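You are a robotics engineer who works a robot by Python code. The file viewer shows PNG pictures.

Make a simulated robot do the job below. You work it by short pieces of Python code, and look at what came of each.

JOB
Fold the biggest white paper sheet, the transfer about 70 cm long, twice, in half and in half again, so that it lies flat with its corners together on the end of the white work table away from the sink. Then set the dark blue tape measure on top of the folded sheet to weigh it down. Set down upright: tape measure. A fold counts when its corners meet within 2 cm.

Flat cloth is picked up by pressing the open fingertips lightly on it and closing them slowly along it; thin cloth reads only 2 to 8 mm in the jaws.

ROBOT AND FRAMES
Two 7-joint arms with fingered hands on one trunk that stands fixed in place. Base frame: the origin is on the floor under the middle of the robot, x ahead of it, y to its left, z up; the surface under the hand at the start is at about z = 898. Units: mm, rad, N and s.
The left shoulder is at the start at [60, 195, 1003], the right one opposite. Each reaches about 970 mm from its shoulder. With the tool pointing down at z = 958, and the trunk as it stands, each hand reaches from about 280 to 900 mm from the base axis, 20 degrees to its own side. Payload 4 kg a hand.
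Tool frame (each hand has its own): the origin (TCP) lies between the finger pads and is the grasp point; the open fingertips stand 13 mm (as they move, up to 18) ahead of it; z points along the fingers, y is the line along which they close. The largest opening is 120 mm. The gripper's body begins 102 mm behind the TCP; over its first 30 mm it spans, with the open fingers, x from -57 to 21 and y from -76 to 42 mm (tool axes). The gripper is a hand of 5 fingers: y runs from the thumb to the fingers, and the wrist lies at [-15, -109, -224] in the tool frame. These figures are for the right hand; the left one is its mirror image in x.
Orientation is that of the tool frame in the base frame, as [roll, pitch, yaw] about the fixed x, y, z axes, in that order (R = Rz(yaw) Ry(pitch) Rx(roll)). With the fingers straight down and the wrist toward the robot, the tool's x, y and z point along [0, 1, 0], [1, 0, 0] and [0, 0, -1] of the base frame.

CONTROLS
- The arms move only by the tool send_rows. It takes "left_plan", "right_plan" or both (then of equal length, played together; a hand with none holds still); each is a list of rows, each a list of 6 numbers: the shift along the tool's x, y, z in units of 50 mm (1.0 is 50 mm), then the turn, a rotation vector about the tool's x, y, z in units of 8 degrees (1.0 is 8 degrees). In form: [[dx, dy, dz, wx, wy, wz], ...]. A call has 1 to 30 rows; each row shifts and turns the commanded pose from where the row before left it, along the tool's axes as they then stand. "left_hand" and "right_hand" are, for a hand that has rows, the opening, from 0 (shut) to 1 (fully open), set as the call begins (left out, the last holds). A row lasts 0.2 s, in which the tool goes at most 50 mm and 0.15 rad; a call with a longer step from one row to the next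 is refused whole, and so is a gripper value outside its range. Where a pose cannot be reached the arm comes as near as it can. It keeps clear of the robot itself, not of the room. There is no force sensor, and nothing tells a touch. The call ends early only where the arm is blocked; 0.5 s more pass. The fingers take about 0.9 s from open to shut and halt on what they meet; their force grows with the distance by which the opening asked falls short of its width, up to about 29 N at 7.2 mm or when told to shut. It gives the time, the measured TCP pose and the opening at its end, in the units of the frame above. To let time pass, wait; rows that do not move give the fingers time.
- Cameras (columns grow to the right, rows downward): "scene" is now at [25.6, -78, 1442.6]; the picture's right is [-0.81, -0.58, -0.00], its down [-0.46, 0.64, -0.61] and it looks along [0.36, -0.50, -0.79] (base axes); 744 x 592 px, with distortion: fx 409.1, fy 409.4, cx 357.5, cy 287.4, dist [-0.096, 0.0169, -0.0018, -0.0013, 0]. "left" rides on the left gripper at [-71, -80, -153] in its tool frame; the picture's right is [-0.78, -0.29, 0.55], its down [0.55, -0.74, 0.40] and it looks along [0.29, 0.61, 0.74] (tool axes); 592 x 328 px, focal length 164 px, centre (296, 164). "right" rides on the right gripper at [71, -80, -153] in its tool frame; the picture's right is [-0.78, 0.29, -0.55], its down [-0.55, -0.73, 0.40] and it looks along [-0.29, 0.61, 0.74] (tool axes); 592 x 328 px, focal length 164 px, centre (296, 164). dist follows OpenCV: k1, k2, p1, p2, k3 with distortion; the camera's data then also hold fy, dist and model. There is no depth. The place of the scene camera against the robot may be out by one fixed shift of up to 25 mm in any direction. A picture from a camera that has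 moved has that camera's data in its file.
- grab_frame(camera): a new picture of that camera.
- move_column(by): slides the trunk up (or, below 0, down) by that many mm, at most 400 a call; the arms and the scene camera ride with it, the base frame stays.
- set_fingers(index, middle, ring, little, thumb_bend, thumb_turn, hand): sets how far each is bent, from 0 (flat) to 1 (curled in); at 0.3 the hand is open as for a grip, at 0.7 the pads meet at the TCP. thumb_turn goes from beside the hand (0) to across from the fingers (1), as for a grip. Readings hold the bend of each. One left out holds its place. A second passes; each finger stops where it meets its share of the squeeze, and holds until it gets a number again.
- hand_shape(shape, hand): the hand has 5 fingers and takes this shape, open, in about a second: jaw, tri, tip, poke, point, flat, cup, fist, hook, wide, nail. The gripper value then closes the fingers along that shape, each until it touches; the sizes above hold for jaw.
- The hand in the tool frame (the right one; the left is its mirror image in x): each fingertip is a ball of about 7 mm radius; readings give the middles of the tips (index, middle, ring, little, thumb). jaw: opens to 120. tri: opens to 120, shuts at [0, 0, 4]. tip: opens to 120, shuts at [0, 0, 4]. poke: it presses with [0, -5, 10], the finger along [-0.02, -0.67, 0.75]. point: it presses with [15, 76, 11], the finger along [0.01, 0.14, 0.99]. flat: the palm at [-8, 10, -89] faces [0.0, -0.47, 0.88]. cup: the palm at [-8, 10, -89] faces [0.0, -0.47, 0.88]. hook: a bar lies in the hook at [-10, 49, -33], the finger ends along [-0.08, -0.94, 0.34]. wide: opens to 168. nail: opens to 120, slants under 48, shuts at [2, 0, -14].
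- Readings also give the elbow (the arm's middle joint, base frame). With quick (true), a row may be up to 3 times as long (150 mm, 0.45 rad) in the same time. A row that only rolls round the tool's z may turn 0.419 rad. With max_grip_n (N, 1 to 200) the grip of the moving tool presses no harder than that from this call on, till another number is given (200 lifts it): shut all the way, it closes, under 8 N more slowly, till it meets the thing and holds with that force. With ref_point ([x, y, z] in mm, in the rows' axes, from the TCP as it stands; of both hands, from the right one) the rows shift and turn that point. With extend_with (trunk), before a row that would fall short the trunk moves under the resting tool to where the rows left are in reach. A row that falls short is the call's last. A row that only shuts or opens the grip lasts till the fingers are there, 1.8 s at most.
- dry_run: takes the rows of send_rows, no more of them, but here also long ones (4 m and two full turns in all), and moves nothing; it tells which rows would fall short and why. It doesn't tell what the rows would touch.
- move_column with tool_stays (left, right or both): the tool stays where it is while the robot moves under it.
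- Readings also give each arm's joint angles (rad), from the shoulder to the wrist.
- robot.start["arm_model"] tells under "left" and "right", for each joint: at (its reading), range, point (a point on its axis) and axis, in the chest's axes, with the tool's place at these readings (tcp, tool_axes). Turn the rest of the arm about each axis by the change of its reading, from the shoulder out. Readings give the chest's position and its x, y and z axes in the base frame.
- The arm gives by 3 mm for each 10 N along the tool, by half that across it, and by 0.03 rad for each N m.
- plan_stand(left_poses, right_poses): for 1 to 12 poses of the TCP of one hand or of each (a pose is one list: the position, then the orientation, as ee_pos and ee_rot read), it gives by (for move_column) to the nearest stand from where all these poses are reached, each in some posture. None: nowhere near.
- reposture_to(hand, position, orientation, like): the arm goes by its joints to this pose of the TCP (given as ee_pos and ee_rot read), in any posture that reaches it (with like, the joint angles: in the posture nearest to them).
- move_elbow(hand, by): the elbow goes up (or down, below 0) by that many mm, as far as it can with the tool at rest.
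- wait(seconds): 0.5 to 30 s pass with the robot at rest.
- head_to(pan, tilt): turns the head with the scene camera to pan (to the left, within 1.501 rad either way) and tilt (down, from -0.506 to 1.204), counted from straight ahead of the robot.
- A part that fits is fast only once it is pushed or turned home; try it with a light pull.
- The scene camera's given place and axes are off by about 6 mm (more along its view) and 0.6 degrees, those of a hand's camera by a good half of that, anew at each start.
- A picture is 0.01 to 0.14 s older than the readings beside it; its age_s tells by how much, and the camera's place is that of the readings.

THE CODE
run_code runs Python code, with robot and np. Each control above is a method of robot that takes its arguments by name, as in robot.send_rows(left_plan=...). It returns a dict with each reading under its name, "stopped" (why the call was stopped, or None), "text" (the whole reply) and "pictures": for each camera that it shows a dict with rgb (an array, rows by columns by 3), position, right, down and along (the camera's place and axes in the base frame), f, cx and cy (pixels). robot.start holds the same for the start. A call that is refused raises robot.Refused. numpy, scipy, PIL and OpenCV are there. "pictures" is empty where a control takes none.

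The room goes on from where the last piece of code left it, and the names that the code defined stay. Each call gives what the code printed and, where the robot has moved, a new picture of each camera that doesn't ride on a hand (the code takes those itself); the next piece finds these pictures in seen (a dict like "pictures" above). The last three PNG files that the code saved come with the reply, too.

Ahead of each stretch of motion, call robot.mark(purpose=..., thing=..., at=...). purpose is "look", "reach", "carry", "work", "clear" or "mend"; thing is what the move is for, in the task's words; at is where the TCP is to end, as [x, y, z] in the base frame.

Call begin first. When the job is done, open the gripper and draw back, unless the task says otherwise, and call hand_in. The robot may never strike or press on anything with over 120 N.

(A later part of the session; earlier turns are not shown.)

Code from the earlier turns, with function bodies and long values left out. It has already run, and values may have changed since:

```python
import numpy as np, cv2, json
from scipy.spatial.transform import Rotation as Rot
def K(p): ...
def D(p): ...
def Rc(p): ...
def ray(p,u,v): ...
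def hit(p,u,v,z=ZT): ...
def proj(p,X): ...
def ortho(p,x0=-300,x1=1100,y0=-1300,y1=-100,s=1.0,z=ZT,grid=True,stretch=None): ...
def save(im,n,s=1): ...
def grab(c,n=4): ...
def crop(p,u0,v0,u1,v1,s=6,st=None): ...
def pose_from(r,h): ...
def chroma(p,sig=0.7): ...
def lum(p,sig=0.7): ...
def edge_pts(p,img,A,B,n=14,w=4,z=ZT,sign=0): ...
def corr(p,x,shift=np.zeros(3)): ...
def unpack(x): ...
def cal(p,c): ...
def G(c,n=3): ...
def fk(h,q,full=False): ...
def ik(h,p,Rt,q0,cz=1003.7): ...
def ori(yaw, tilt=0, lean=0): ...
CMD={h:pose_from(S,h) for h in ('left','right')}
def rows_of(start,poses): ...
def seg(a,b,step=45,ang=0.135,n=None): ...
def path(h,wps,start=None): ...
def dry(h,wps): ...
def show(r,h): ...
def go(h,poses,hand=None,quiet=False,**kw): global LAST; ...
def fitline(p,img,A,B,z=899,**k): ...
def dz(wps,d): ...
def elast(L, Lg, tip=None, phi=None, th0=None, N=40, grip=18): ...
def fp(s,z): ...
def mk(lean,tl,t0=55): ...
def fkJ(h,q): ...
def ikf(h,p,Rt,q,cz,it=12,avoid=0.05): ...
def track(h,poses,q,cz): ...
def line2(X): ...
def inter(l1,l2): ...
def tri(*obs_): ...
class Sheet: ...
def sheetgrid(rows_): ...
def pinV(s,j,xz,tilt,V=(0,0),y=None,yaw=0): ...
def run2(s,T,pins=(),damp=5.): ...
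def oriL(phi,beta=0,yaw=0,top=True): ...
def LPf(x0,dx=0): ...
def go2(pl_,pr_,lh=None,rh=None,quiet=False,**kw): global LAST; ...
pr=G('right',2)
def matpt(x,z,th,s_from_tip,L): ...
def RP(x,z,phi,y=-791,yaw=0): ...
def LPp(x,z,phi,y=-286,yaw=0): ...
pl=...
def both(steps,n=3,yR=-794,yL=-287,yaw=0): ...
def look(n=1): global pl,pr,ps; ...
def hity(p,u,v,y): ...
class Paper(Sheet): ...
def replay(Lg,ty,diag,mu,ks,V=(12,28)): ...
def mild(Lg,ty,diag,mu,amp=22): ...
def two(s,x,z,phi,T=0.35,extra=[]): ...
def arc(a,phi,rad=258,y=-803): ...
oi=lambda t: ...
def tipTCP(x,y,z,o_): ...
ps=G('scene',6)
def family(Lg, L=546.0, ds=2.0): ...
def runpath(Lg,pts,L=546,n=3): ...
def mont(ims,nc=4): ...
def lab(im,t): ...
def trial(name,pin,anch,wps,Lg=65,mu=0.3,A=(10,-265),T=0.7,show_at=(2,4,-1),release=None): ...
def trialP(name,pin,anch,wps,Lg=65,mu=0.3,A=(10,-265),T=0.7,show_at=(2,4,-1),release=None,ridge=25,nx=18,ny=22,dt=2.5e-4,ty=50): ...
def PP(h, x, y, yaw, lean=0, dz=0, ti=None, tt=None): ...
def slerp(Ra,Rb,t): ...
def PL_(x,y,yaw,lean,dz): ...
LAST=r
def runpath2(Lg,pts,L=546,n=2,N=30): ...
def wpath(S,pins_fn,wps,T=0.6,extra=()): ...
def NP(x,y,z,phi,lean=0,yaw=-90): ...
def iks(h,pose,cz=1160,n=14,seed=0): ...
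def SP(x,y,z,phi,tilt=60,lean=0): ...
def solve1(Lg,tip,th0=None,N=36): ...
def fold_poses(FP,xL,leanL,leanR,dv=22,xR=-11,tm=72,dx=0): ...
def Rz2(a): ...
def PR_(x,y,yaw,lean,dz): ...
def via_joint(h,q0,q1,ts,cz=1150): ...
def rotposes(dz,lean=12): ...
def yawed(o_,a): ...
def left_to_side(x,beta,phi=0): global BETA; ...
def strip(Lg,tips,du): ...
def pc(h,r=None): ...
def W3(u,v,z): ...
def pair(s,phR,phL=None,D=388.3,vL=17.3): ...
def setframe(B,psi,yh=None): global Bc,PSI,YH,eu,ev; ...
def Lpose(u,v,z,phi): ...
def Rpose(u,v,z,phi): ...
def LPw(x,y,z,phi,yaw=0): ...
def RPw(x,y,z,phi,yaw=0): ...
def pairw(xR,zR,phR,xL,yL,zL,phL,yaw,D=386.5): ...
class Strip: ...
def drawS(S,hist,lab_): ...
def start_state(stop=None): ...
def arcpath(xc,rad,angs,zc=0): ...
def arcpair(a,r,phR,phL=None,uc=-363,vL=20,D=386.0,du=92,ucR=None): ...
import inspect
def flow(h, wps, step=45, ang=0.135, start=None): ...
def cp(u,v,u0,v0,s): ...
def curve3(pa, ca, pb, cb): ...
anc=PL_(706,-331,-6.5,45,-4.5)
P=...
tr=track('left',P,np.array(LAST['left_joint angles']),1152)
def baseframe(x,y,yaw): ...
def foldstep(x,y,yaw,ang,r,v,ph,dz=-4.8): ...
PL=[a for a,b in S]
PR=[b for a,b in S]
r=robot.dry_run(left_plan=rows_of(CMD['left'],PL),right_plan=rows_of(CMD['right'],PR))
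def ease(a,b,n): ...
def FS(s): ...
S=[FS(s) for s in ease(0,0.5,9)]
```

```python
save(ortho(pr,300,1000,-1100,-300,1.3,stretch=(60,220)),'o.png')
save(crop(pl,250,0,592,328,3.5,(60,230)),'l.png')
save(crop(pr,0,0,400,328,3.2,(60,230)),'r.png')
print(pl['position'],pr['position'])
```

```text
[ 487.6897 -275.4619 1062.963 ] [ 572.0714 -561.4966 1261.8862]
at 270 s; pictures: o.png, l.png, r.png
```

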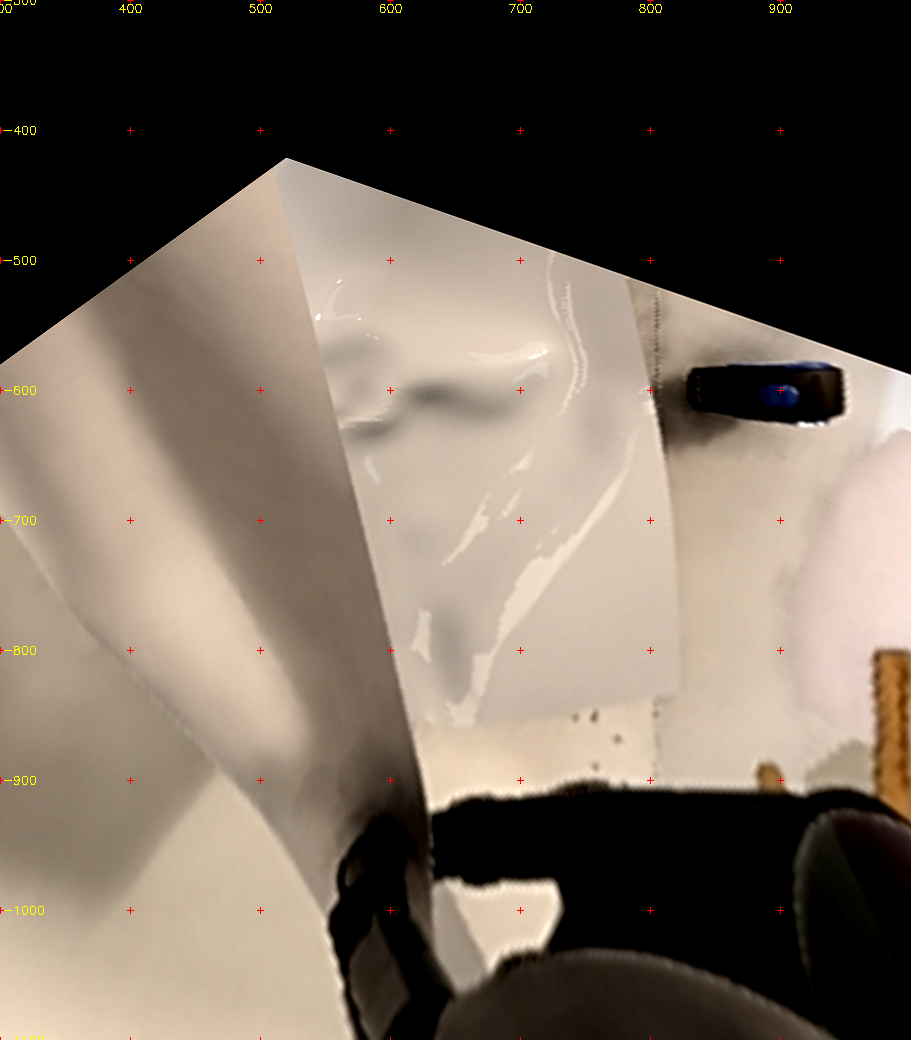

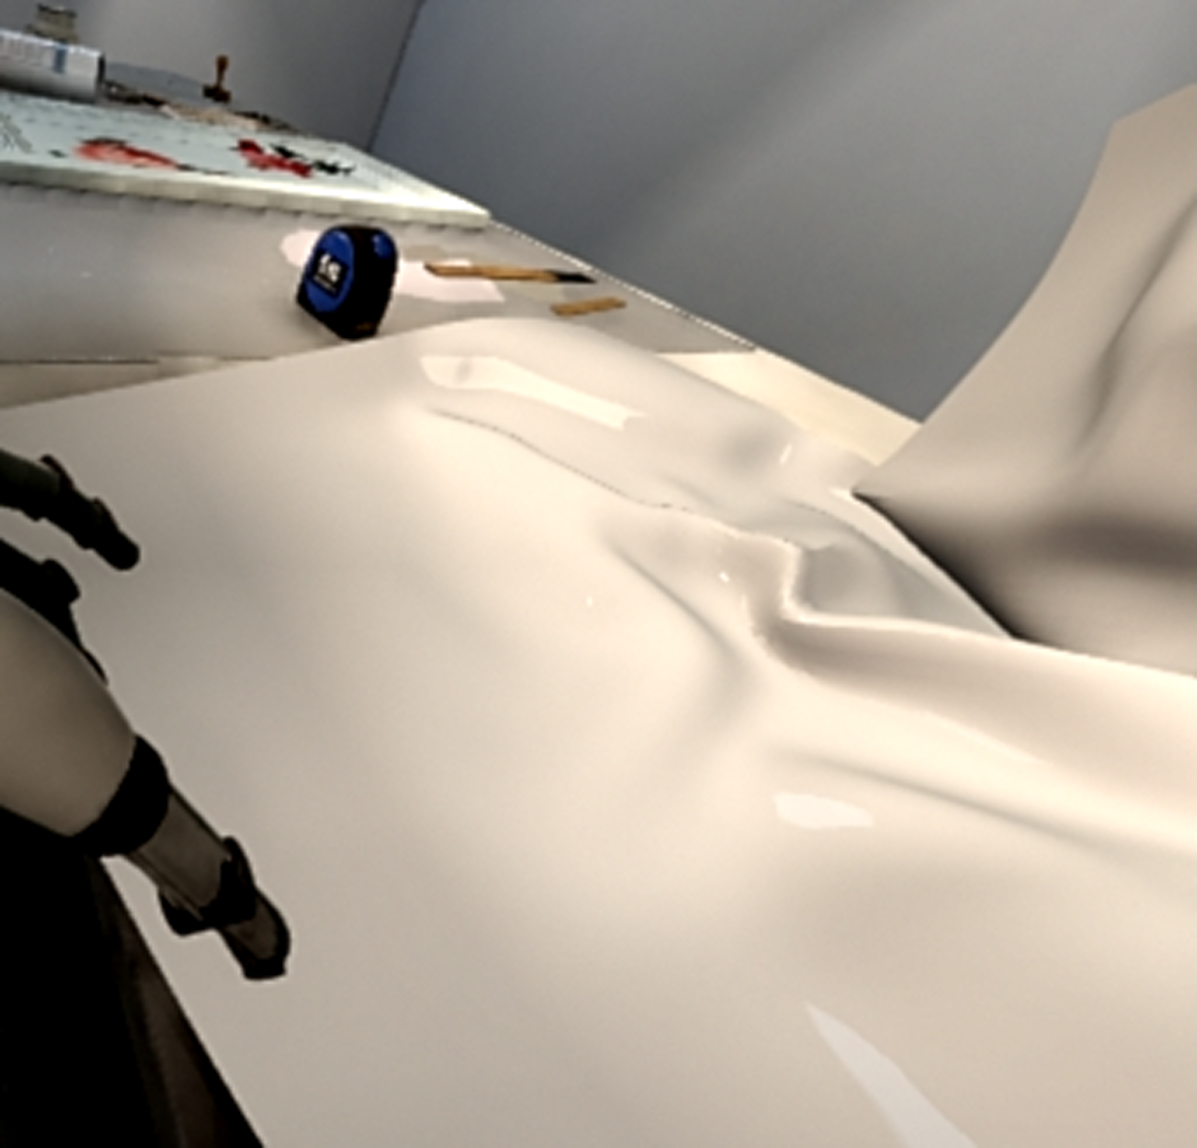

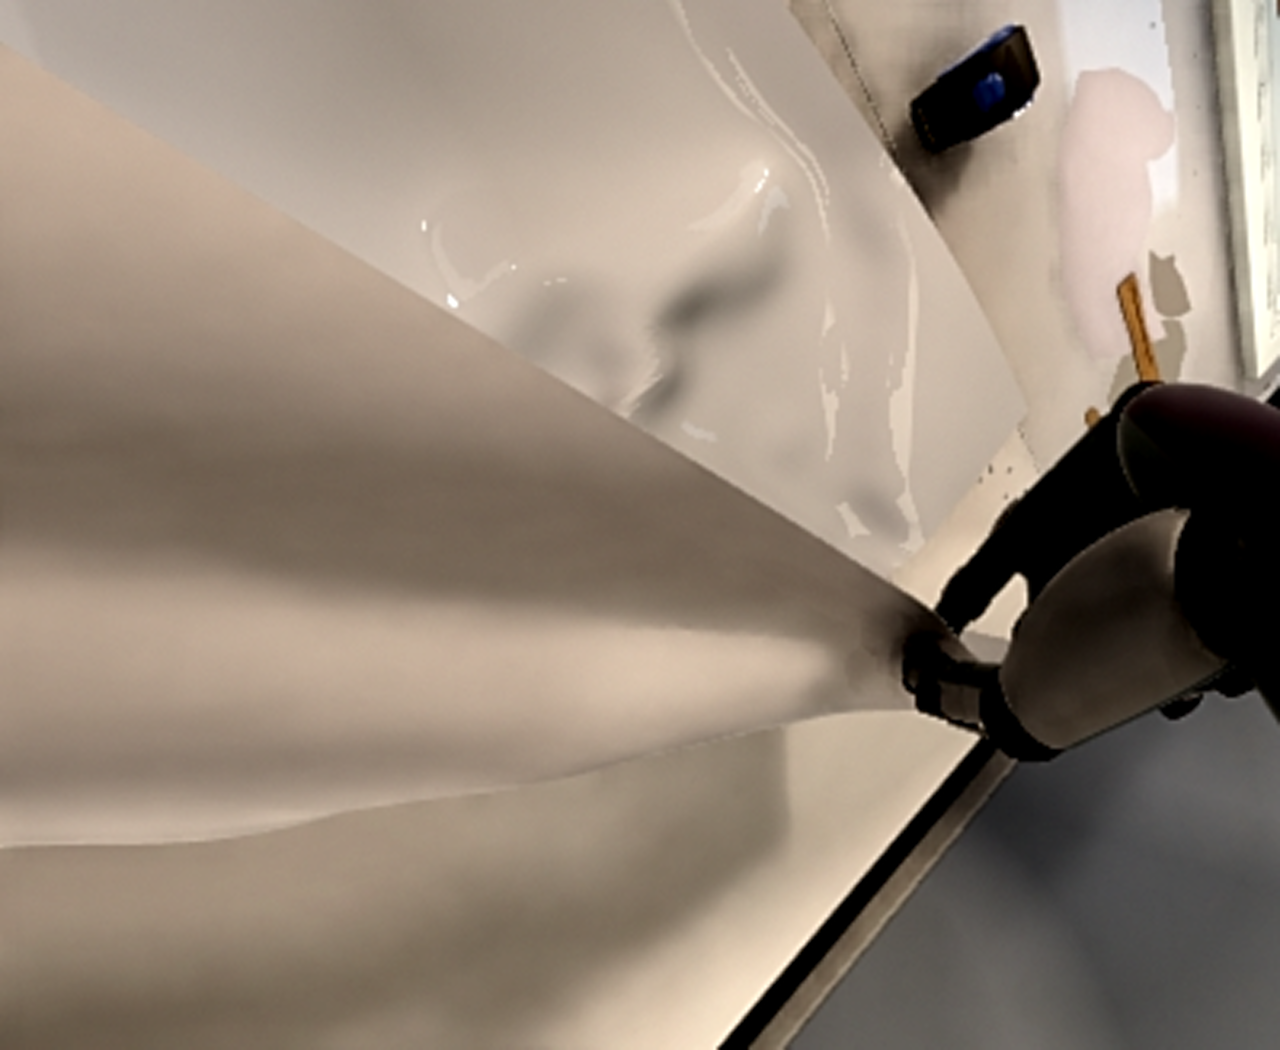

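```python
for nm,(u,v) in dict(kink=(855,492),h2=(1020,638),ridge1=(800,620),ridge2=(790,545),ridge3=(1190,680),fe=(770,415),top=(520,320),Bn=(0,408)).items():
    c=cp(u,v,250,0,3.5); print(nm,[hit(pl,*c,z).round().tolist() for z in (899,915,930)])
print('ridge',tri((pl,cp(790,560,250,0,3.5)),(pr,cp(655,345,0,0,3.2))))
print('ridge',tri((pl,cp(790,615,250,0,3.5)),(pr,cp(655,345,0,0,3.2))))
eR=[cp(u,v,0,0,3.2) for u,v in [(790,0),(850,95),(900,172),(960,270),(1000,350),(1027,410)]]
eL=[cp(u,v,250,0,3.5) for u,v in [(200,372),(280,355),(350,340),(430,325),(500,318),(560,322),(620,345),(700,383)]]
print(curve3(pr,eR,pl,eL).round(1))
print(pc('right'))
print('D dirs',ray(pl,*cp(1115,122,250,0,3.5)))
for y in (-800,-850,-880): print(hity(pl,*cp(1115,122,250,0,3.5),y).round(),hity(pl,*cp(1050,265,250,0,3.5),y).round(),hity(pl,*cp(920,425,250,0,3.5),y).round())
save(crop(ps,130,80,420,340,4,(50,220)),'s.png')
```

```text
kink [[604.0, -868.0, 899.0], [593.0, -810.0, 915.0], [582.0, -756.0, 930.0]]
h2 [[491.0, -797.0, 899.0], [491.0, -746.0, 915.0], [490.0, -698.0, 930.0]]
ridge1 [[535.0, -662.0, 899.0], [530.0, -624.0, 915.0], [526.0, -589.0, 930.0]]
ridge2 [[576.0, -731.0, 899.0], [567.0, -686.0, 915.0], [559.0, -645.0, 930.0]]
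ridge3 [[444.0, -874.0, 899.0], [448.0, -816.0, 915.0], [452.0, -761.0, 930.0]]
fe [[697.0, -929.0, 899.0], [677.0, -866.0, 915.0], [657.0, -806.0, 930.0]]
top [[873.0, -817.0, 899.0], [835.0, -764.0, 915.0], [800.0, -714.0, 930.0]]
Bn [[758.0, -316.0, 899.0], [732.0, -312.0, 915.0], [707.0, -308.0, 930.0]]
ridge (array([ 573.5, -606.7,  939.1]), [[-16.7, -11.5], [-10.8, 11.3]])
ridge (array([ 566.2, -608.4,  921.7]), [[-21.0, -16.3], [-14.8, 13.6]])
[[ 767.4 -517.   927.8    0.1]
 [ 772.7 -562.2  932.1    0. ]
 [ 779.4 -606.5  935.3    0.1]
 [ 790.9 -676.2  934.7    0.1]
 [ 798.  -746.8  930.2    0.1]
 [ 808.3 -818.2  916.4    0. ]]
[ 579.246  -700.2691 1132.9537]
D dirs [ 0.2836 -0.9577  0.0496]
[ 643. -800. 1090.] [ 616. -800. 1039.] [ 597. -800.  961.]
[ 658. -850. 1093.] [ 628. -850. 1037.] [ 607. -850.  951.]
[ 667. -880. 1094.] [ 636. -880. 1035.] [ 614. -880.  945.]
at 270 s; pictures: s.png
```

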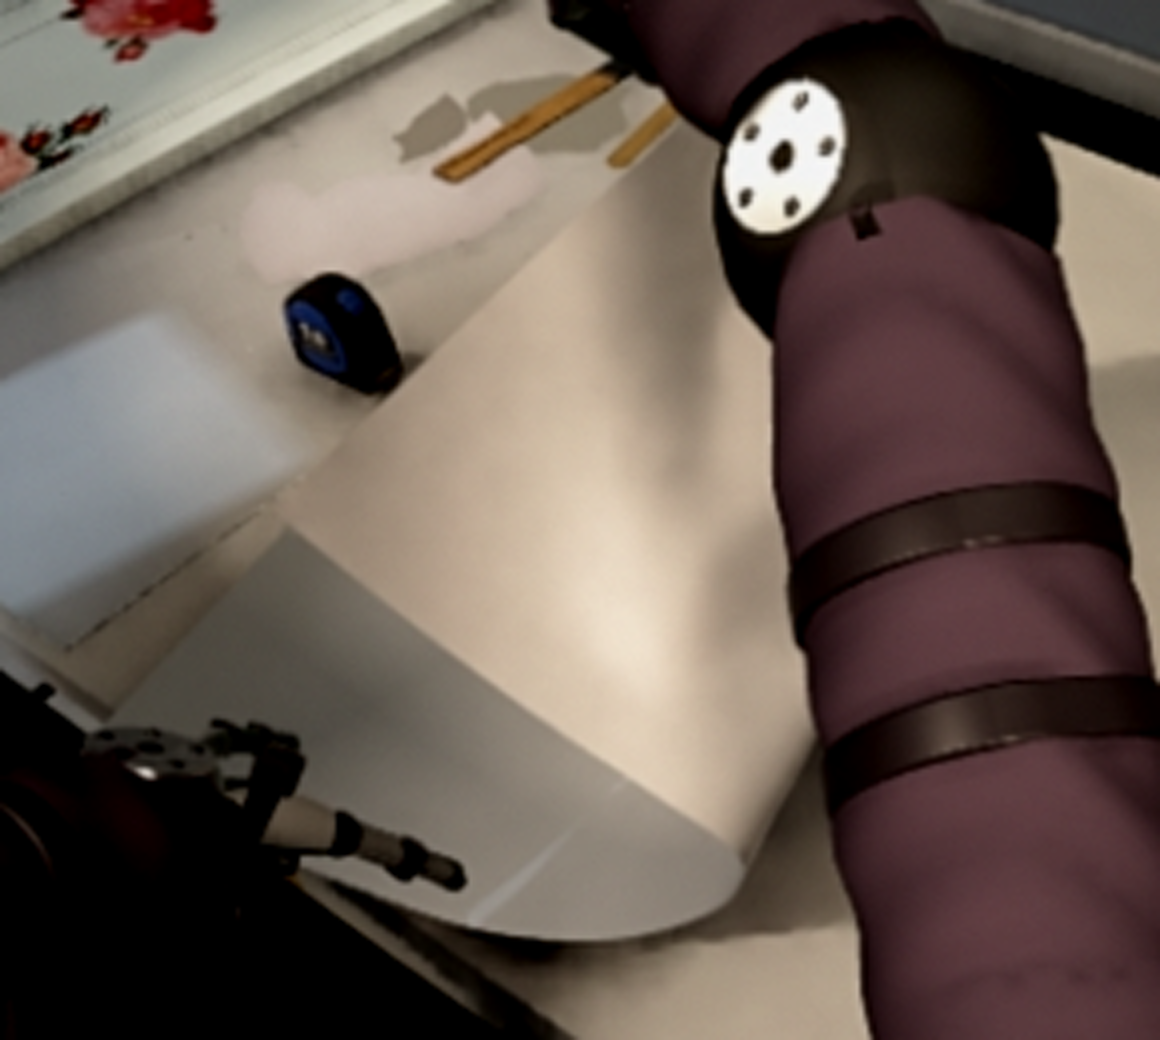

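```python
qR=np.array(LAST['right_joint angles']); qL=np.array(LAST['left_joint angles'])
for (x,y,z) in [(680,-684,170),(700,-681,150),(725,-677,120),(750,-673,85),(770,-670,50)]:
  for yaw in (-2,8):
    ok=[]
    for ph in (95,100,105,110,115,120,125):
        tr=track('right',seg(CMD['right'],RPw(x,y,z,ph,yaw),30,0.1),qR,1153)
        if tr[-1][1]<0.5 and tr[-1][0][3]>0.2: ok.append(ph)
    print(x,z,yaw,ok)
```

```text
680 170 -2 [95, 100, 105]
680 170 8 [95, 100, 105, 110]
700 150 -2 [95, 100, 105]
700 150 8 [95, 100, 105]
725 120 -2 [95, 100]
725 120 8 [95, 100]
750 85 -2 [95]
750 85 8 [95]
770 50 -2 []
770 50 8 []
at 270 s; pictures: none, as the robot has not moved
```

```python
PR=[RPw(579+121*s,-700+19*s,234-84*s**1.6,121-16*s,-2+8*s) for s in ease(0,1,9)]
r=robot.dry_run(right_plan=rows_of(CMD['right'],PR)); print(r['text'][:300])
if 'every row' in r['text']:
    robot.mark(purpose='work',thing='paper sheet: first fold',at=[float(v) for v in PR[-1][0]])
    go('right',PR)
    look(3); save(ortho(ps,200,1000,-1000,-150,1.3),'o.png')
```

```text
every row is in reach
right fingertips at the last pose, as now bent (base frame): [[707.0, -682.0, 1046.0], [714.0, -650.0, 1115.0], [718.0, -660.0, 1130.0], [721.0, -669.0, 1141.0], [696.0, -682.0, 1050.0]]
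right t 274.3 pos [704.1, -680.3, 1052.8] cmd [ 704.9 -678.1 1052.7] rot err [ 0.63  0.26 -0.14] w 0.0 stopped None
  bend [0.7, 1.0, 1.0, 1.0, 0.7, 1.0] q [0.628, 0.96, 0.585, 0.689, -1.098, 0.956, -0.492] elbow [321.7, -411.6, 1264.4] chest z 1153.3
  tips [[(705.9), (-683.4), (1047.1)], [(714.2), (-652.2), (1116.9)], [(717.9), (-660.7), (1131.2)], [(720.8), (-669.9), (1142.4)], [(694.7), (-682.7), (1051.4)]]
at 275 s; pictures: scene, h.png, o.png
```

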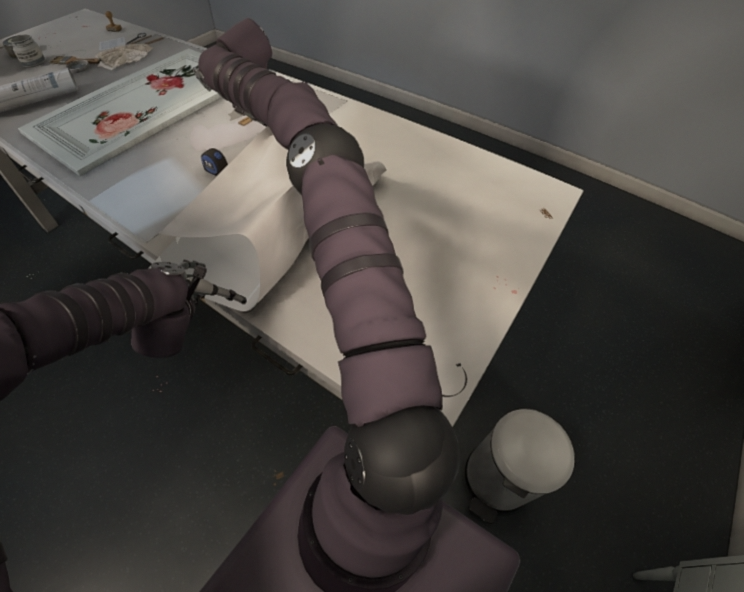

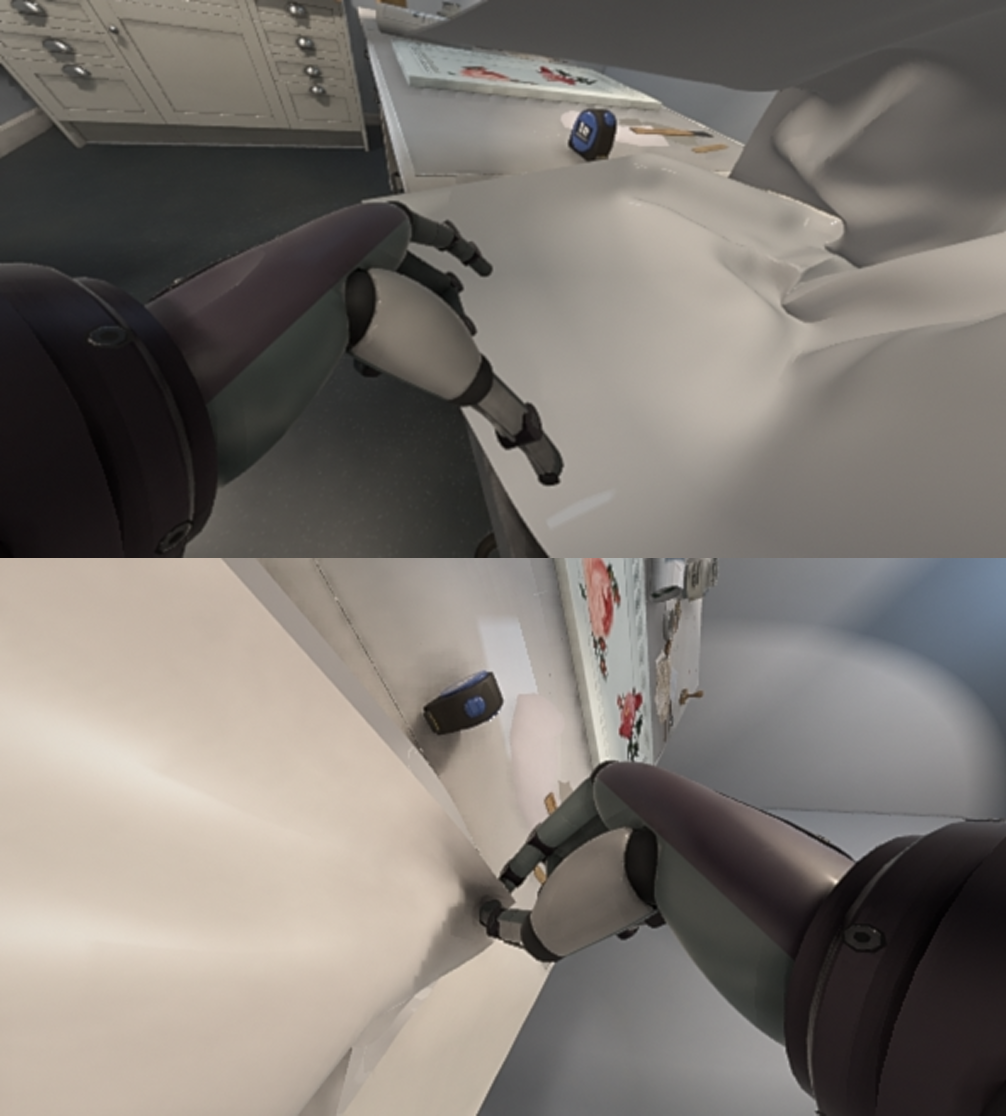

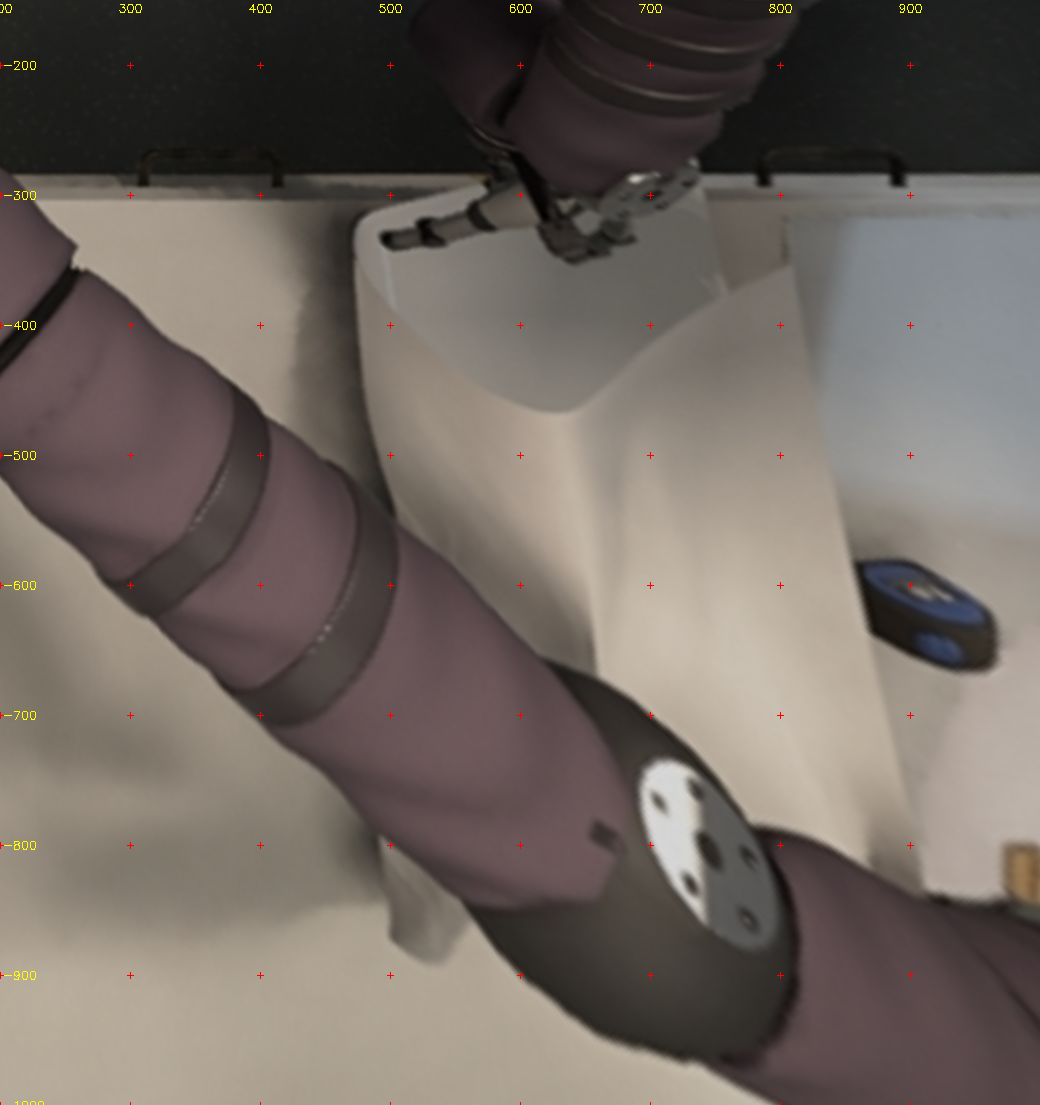

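```python
p0,R0r=CMD['right']
hov=PR_(690,-560,-45,10,235)
P=[(p0-R0r[:,2]*3,R0r),(p0-R0r[:,2]*20,R0r)]
P+=flow('right',[(p0-R0r[:,2]*50+[0,0,10],R0r),hov],40,0.135,start=P[-1])
r=robot.dry_run(right_plan=rows_of(CMD['right'],P)); print(len(P),r['text'][:300])
if 'every row' in r['text']:
    robot.mark(purpose='reach',thing='upper layer of the paper sheet near its corner',at=[float(v) for v in hov[0]])
    go('right',P[:4],hand=0.35,quiet=True); go('right',P[4:],hand=1.0)
    look(3); save(ortho(ps,200,1000,-1000,-150,1.3),'o.png')
```

```text
11 every row is in reach
right fingertips at the last pose, as now bent (base frame): [[692.0, -564.0, 1137.0], [689.0, -554.0, 1213.0], [678.0, -563.0, 1224.0], [668.0, -571.0, 1231.0], [684.0, -555.0, 1139.0]]
right t 280.0 pos [690.7, -562.3, 1144.5] cmd [ 690.5 -560.  1143.9] rot err [ 0.09  0.09 -0.06] w 112.6 stopped None
  bend [0.3, 0.93, 0.95, 0.96, 0.34, 1.0] q [0.454, 0.593, 0.332, 1.21, -1.206, 0.995, 0.944] elbow [268.4, -368.5, 1380.4] chest z 1153.9
  tips [[(737.9), (-610.3), (1141.8)], [(684.6), (-555.6), (1200.4)], [(674.4), (-562.2), (1213.3)], [(665.0), (-570.0), (1222.3)], [(643.7), (-515.5), (1141.7)]]
at 280 s; pictures: scene, h.png, o.png
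```

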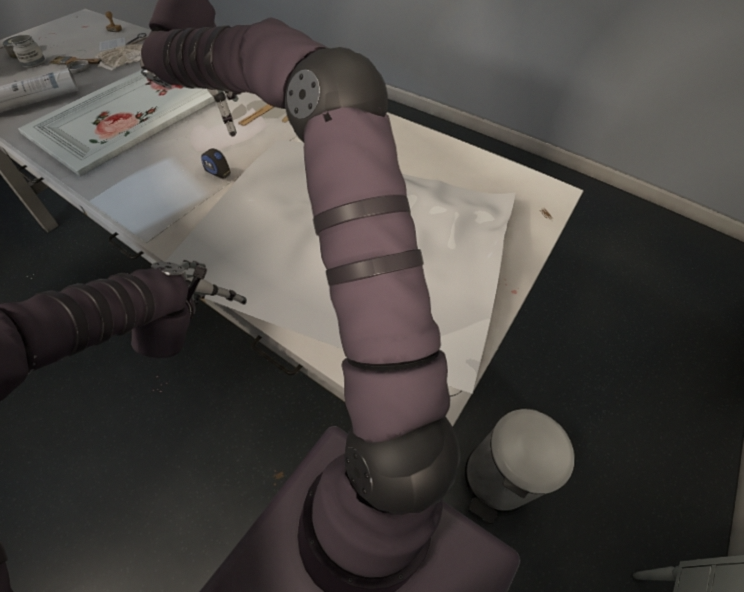

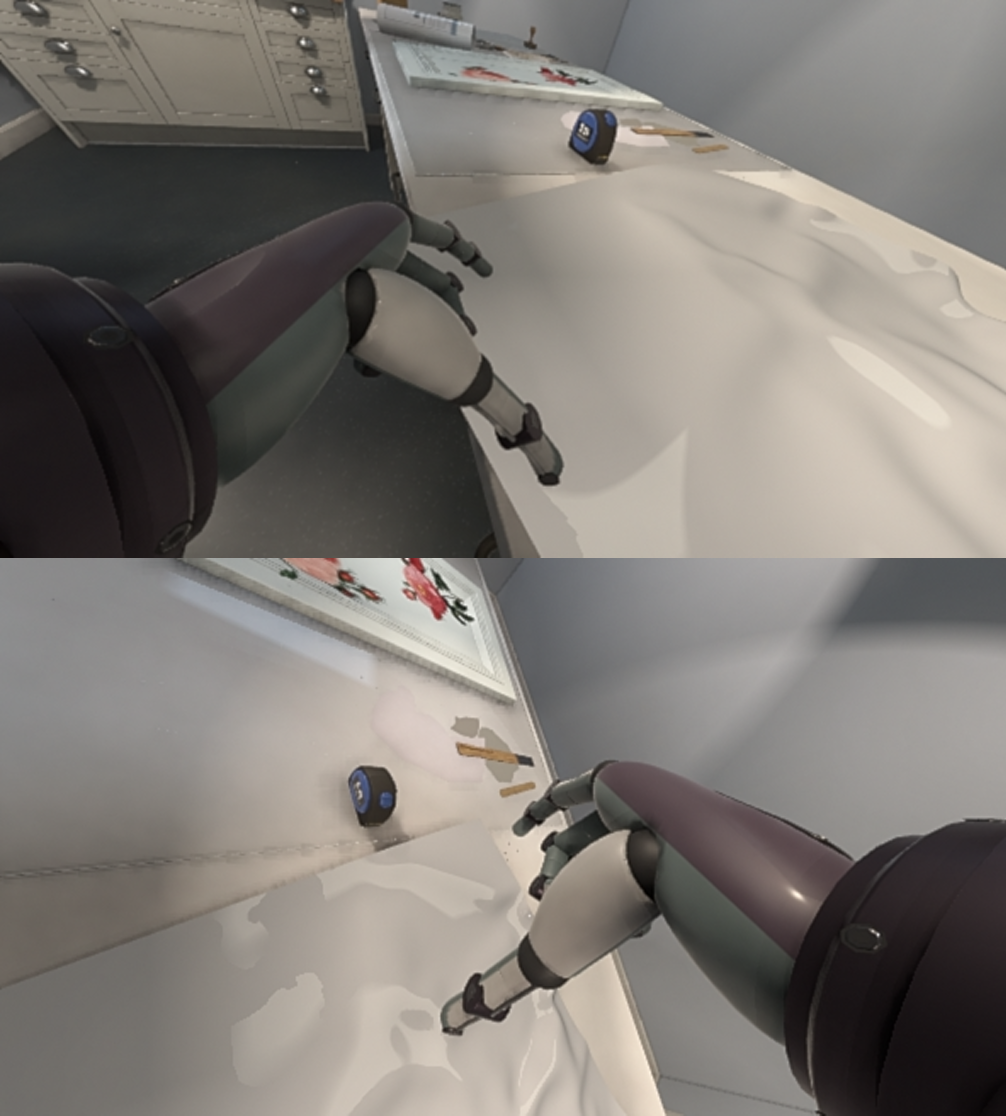

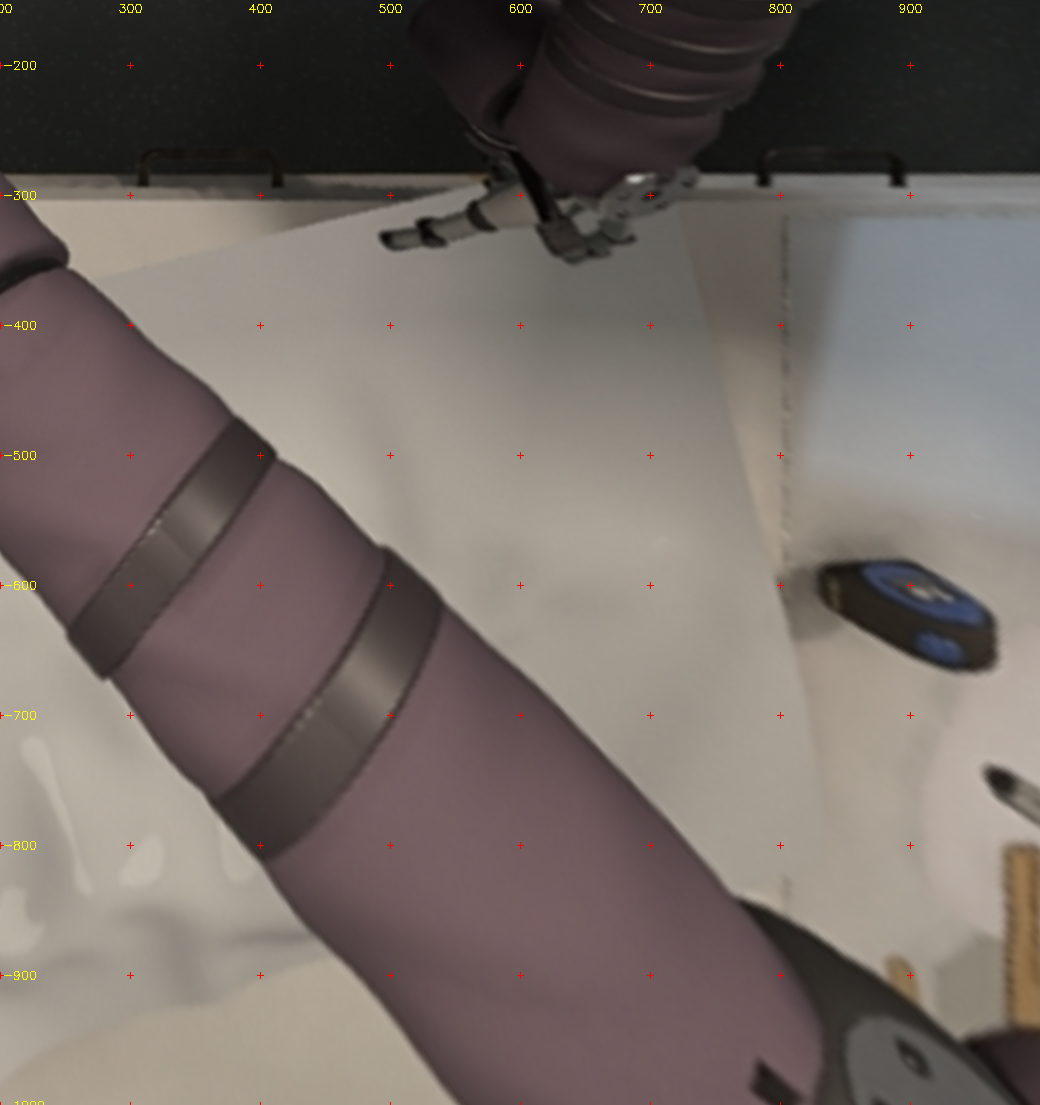

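```python
import time,os
print(os.cpu_count())
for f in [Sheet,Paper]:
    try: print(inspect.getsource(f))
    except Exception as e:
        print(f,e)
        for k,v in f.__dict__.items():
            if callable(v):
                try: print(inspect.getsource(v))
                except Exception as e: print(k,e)
import importlib
for m in ('numba','mujoco','torch','jax','cffi','Cython'):
    print(m,importlib.util.find_spec(m) is not None)
import shutil; print(shutil.which('gcc'),shutil.which('cc'),shutil.which('clang'))
save(crop(ps,380,140,600,430,5,(90,200)),'s.png')
save(crop(pr,0,120,420,328,3.2,(110,210)),'r.png')
```

```text
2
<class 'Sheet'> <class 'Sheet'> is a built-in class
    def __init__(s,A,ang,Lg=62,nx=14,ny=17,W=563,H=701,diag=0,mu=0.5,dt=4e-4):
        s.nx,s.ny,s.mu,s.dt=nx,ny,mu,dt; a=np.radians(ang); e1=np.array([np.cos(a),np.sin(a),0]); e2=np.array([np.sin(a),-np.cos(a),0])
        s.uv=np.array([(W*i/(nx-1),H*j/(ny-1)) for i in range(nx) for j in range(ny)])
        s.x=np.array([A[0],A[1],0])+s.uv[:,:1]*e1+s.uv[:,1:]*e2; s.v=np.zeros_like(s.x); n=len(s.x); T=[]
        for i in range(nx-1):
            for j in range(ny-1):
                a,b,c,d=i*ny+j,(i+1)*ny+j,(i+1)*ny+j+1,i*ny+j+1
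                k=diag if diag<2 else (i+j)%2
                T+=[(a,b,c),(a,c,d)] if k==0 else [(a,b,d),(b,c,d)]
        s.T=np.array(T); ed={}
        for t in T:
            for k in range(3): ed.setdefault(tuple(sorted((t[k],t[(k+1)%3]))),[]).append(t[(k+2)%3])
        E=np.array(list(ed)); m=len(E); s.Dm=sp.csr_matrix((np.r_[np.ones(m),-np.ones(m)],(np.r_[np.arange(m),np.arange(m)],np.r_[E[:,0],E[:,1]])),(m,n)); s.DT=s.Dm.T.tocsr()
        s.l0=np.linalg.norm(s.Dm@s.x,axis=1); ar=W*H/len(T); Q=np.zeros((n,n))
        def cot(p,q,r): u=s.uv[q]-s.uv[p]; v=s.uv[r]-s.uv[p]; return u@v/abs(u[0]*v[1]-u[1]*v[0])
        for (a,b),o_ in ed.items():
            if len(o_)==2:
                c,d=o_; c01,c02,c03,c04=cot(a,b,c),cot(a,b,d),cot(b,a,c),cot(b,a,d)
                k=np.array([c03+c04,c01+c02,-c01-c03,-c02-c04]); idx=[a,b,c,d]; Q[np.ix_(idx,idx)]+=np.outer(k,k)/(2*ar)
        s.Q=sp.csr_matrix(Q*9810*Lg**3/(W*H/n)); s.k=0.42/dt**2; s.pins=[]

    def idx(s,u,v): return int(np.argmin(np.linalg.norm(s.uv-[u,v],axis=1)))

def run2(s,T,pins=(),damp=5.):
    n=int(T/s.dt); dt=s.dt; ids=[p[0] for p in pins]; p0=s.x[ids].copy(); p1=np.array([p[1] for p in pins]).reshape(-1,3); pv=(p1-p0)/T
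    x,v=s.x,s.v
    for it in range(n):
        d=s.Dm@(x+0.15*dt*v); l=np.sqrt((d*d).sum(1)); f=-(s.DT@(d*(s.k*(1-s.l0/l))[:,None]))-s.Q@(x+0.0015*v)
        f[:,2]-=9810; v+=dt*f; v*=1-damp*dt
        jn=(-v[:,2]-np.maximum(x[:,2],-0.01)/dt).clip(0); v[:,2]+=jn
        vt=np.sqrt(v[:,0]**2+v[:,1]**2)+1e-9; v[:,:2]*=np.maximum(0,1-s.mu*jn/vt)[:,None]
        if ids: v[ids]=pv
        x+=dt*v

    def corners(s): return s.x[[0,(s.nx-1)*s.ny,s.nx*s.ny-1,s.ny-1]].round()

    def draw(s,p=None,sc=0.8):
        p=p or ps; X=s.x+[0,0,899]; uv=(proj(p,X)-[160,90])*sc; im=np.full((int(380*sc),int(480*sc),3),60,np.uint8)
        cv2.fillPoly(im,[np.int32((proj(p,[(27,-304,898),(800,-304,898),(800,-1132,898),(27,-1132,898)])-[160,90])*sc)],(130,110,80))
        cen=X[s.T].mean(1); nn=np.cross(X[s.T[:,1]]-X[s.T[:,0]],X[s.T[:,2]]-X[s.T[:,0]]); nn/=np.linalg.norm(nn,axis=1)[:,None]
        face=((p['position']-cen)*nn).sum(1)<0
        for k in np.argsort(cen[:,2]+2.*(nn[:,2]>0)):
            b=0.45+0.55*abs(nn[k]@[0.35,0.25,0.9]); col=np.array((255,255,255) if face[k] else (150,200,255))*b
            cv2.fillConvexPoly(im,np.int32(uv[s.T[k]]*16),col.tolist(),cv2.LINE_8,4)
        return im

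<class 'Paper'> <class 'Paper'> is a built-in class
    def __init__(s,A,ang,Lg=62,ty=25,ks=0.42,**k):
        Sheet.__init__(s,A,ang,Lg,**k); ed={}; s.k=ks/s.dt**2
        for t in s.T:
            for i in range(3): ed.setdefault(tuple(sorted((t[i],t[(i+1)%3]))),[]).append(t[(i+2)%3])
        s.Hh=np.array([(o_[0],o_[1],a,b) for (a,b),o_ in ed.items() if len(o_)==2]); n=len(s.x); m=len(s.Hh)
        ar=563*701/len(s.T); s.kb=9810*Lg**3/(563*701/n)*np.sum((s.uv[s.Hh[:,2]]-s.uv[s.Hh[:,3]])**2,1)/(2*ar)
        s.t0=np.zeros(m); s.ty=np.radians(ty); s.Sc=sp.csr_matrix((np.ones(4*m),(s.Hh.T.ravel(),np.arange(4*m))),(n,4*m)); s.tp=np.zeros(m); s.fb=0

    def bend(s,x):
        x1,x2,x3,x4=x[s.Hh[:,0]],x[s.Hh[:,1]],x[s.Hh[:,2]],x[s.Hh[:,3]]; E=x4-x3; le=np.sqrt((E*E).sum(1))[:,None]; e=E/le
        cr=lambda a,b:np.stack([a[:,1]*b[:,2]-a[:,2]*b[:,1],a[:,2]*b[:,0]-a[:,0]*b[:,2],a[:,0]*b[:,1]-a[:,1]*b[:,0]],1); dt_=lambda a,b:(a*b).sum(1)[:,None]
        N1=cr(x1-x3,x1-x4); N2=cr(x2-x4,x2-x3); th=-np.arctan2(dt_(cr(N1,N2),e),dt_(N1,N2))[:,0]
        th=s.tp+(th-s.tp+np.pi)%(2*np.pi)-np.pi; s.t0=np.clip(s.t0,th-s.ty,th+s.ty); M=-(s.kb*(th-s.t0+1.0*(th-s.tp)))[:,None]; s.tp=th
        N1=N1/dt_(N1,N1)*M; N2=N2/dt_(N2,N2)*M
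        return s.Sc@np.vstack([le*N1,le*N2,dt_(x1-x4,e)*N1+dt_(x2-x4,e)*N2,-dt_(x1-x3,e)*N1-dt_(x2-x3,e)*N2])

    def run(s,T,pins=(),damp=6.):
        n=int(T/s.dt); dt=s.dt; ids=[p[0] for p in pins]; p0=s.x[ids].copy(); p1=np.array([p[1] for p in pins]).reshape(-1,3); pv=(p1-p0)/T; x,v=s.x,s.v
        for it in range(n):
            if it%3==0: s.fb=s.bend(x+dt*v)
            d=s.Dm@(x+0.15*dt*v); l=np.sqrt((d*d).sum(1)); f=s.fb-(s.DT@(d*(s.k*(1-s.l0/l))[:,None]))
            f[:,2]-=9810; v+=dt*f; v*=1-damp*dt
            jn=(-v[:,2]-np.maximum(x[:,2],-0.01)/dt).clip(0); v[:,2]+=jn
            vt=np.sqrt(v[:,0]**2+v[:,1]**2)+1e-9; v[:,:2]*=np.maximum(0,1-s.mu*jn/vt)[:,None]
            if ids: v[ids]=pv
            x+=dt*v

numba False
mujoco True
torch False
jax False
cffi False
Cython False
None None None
at 280 s; pictures: s.png, r.png
```

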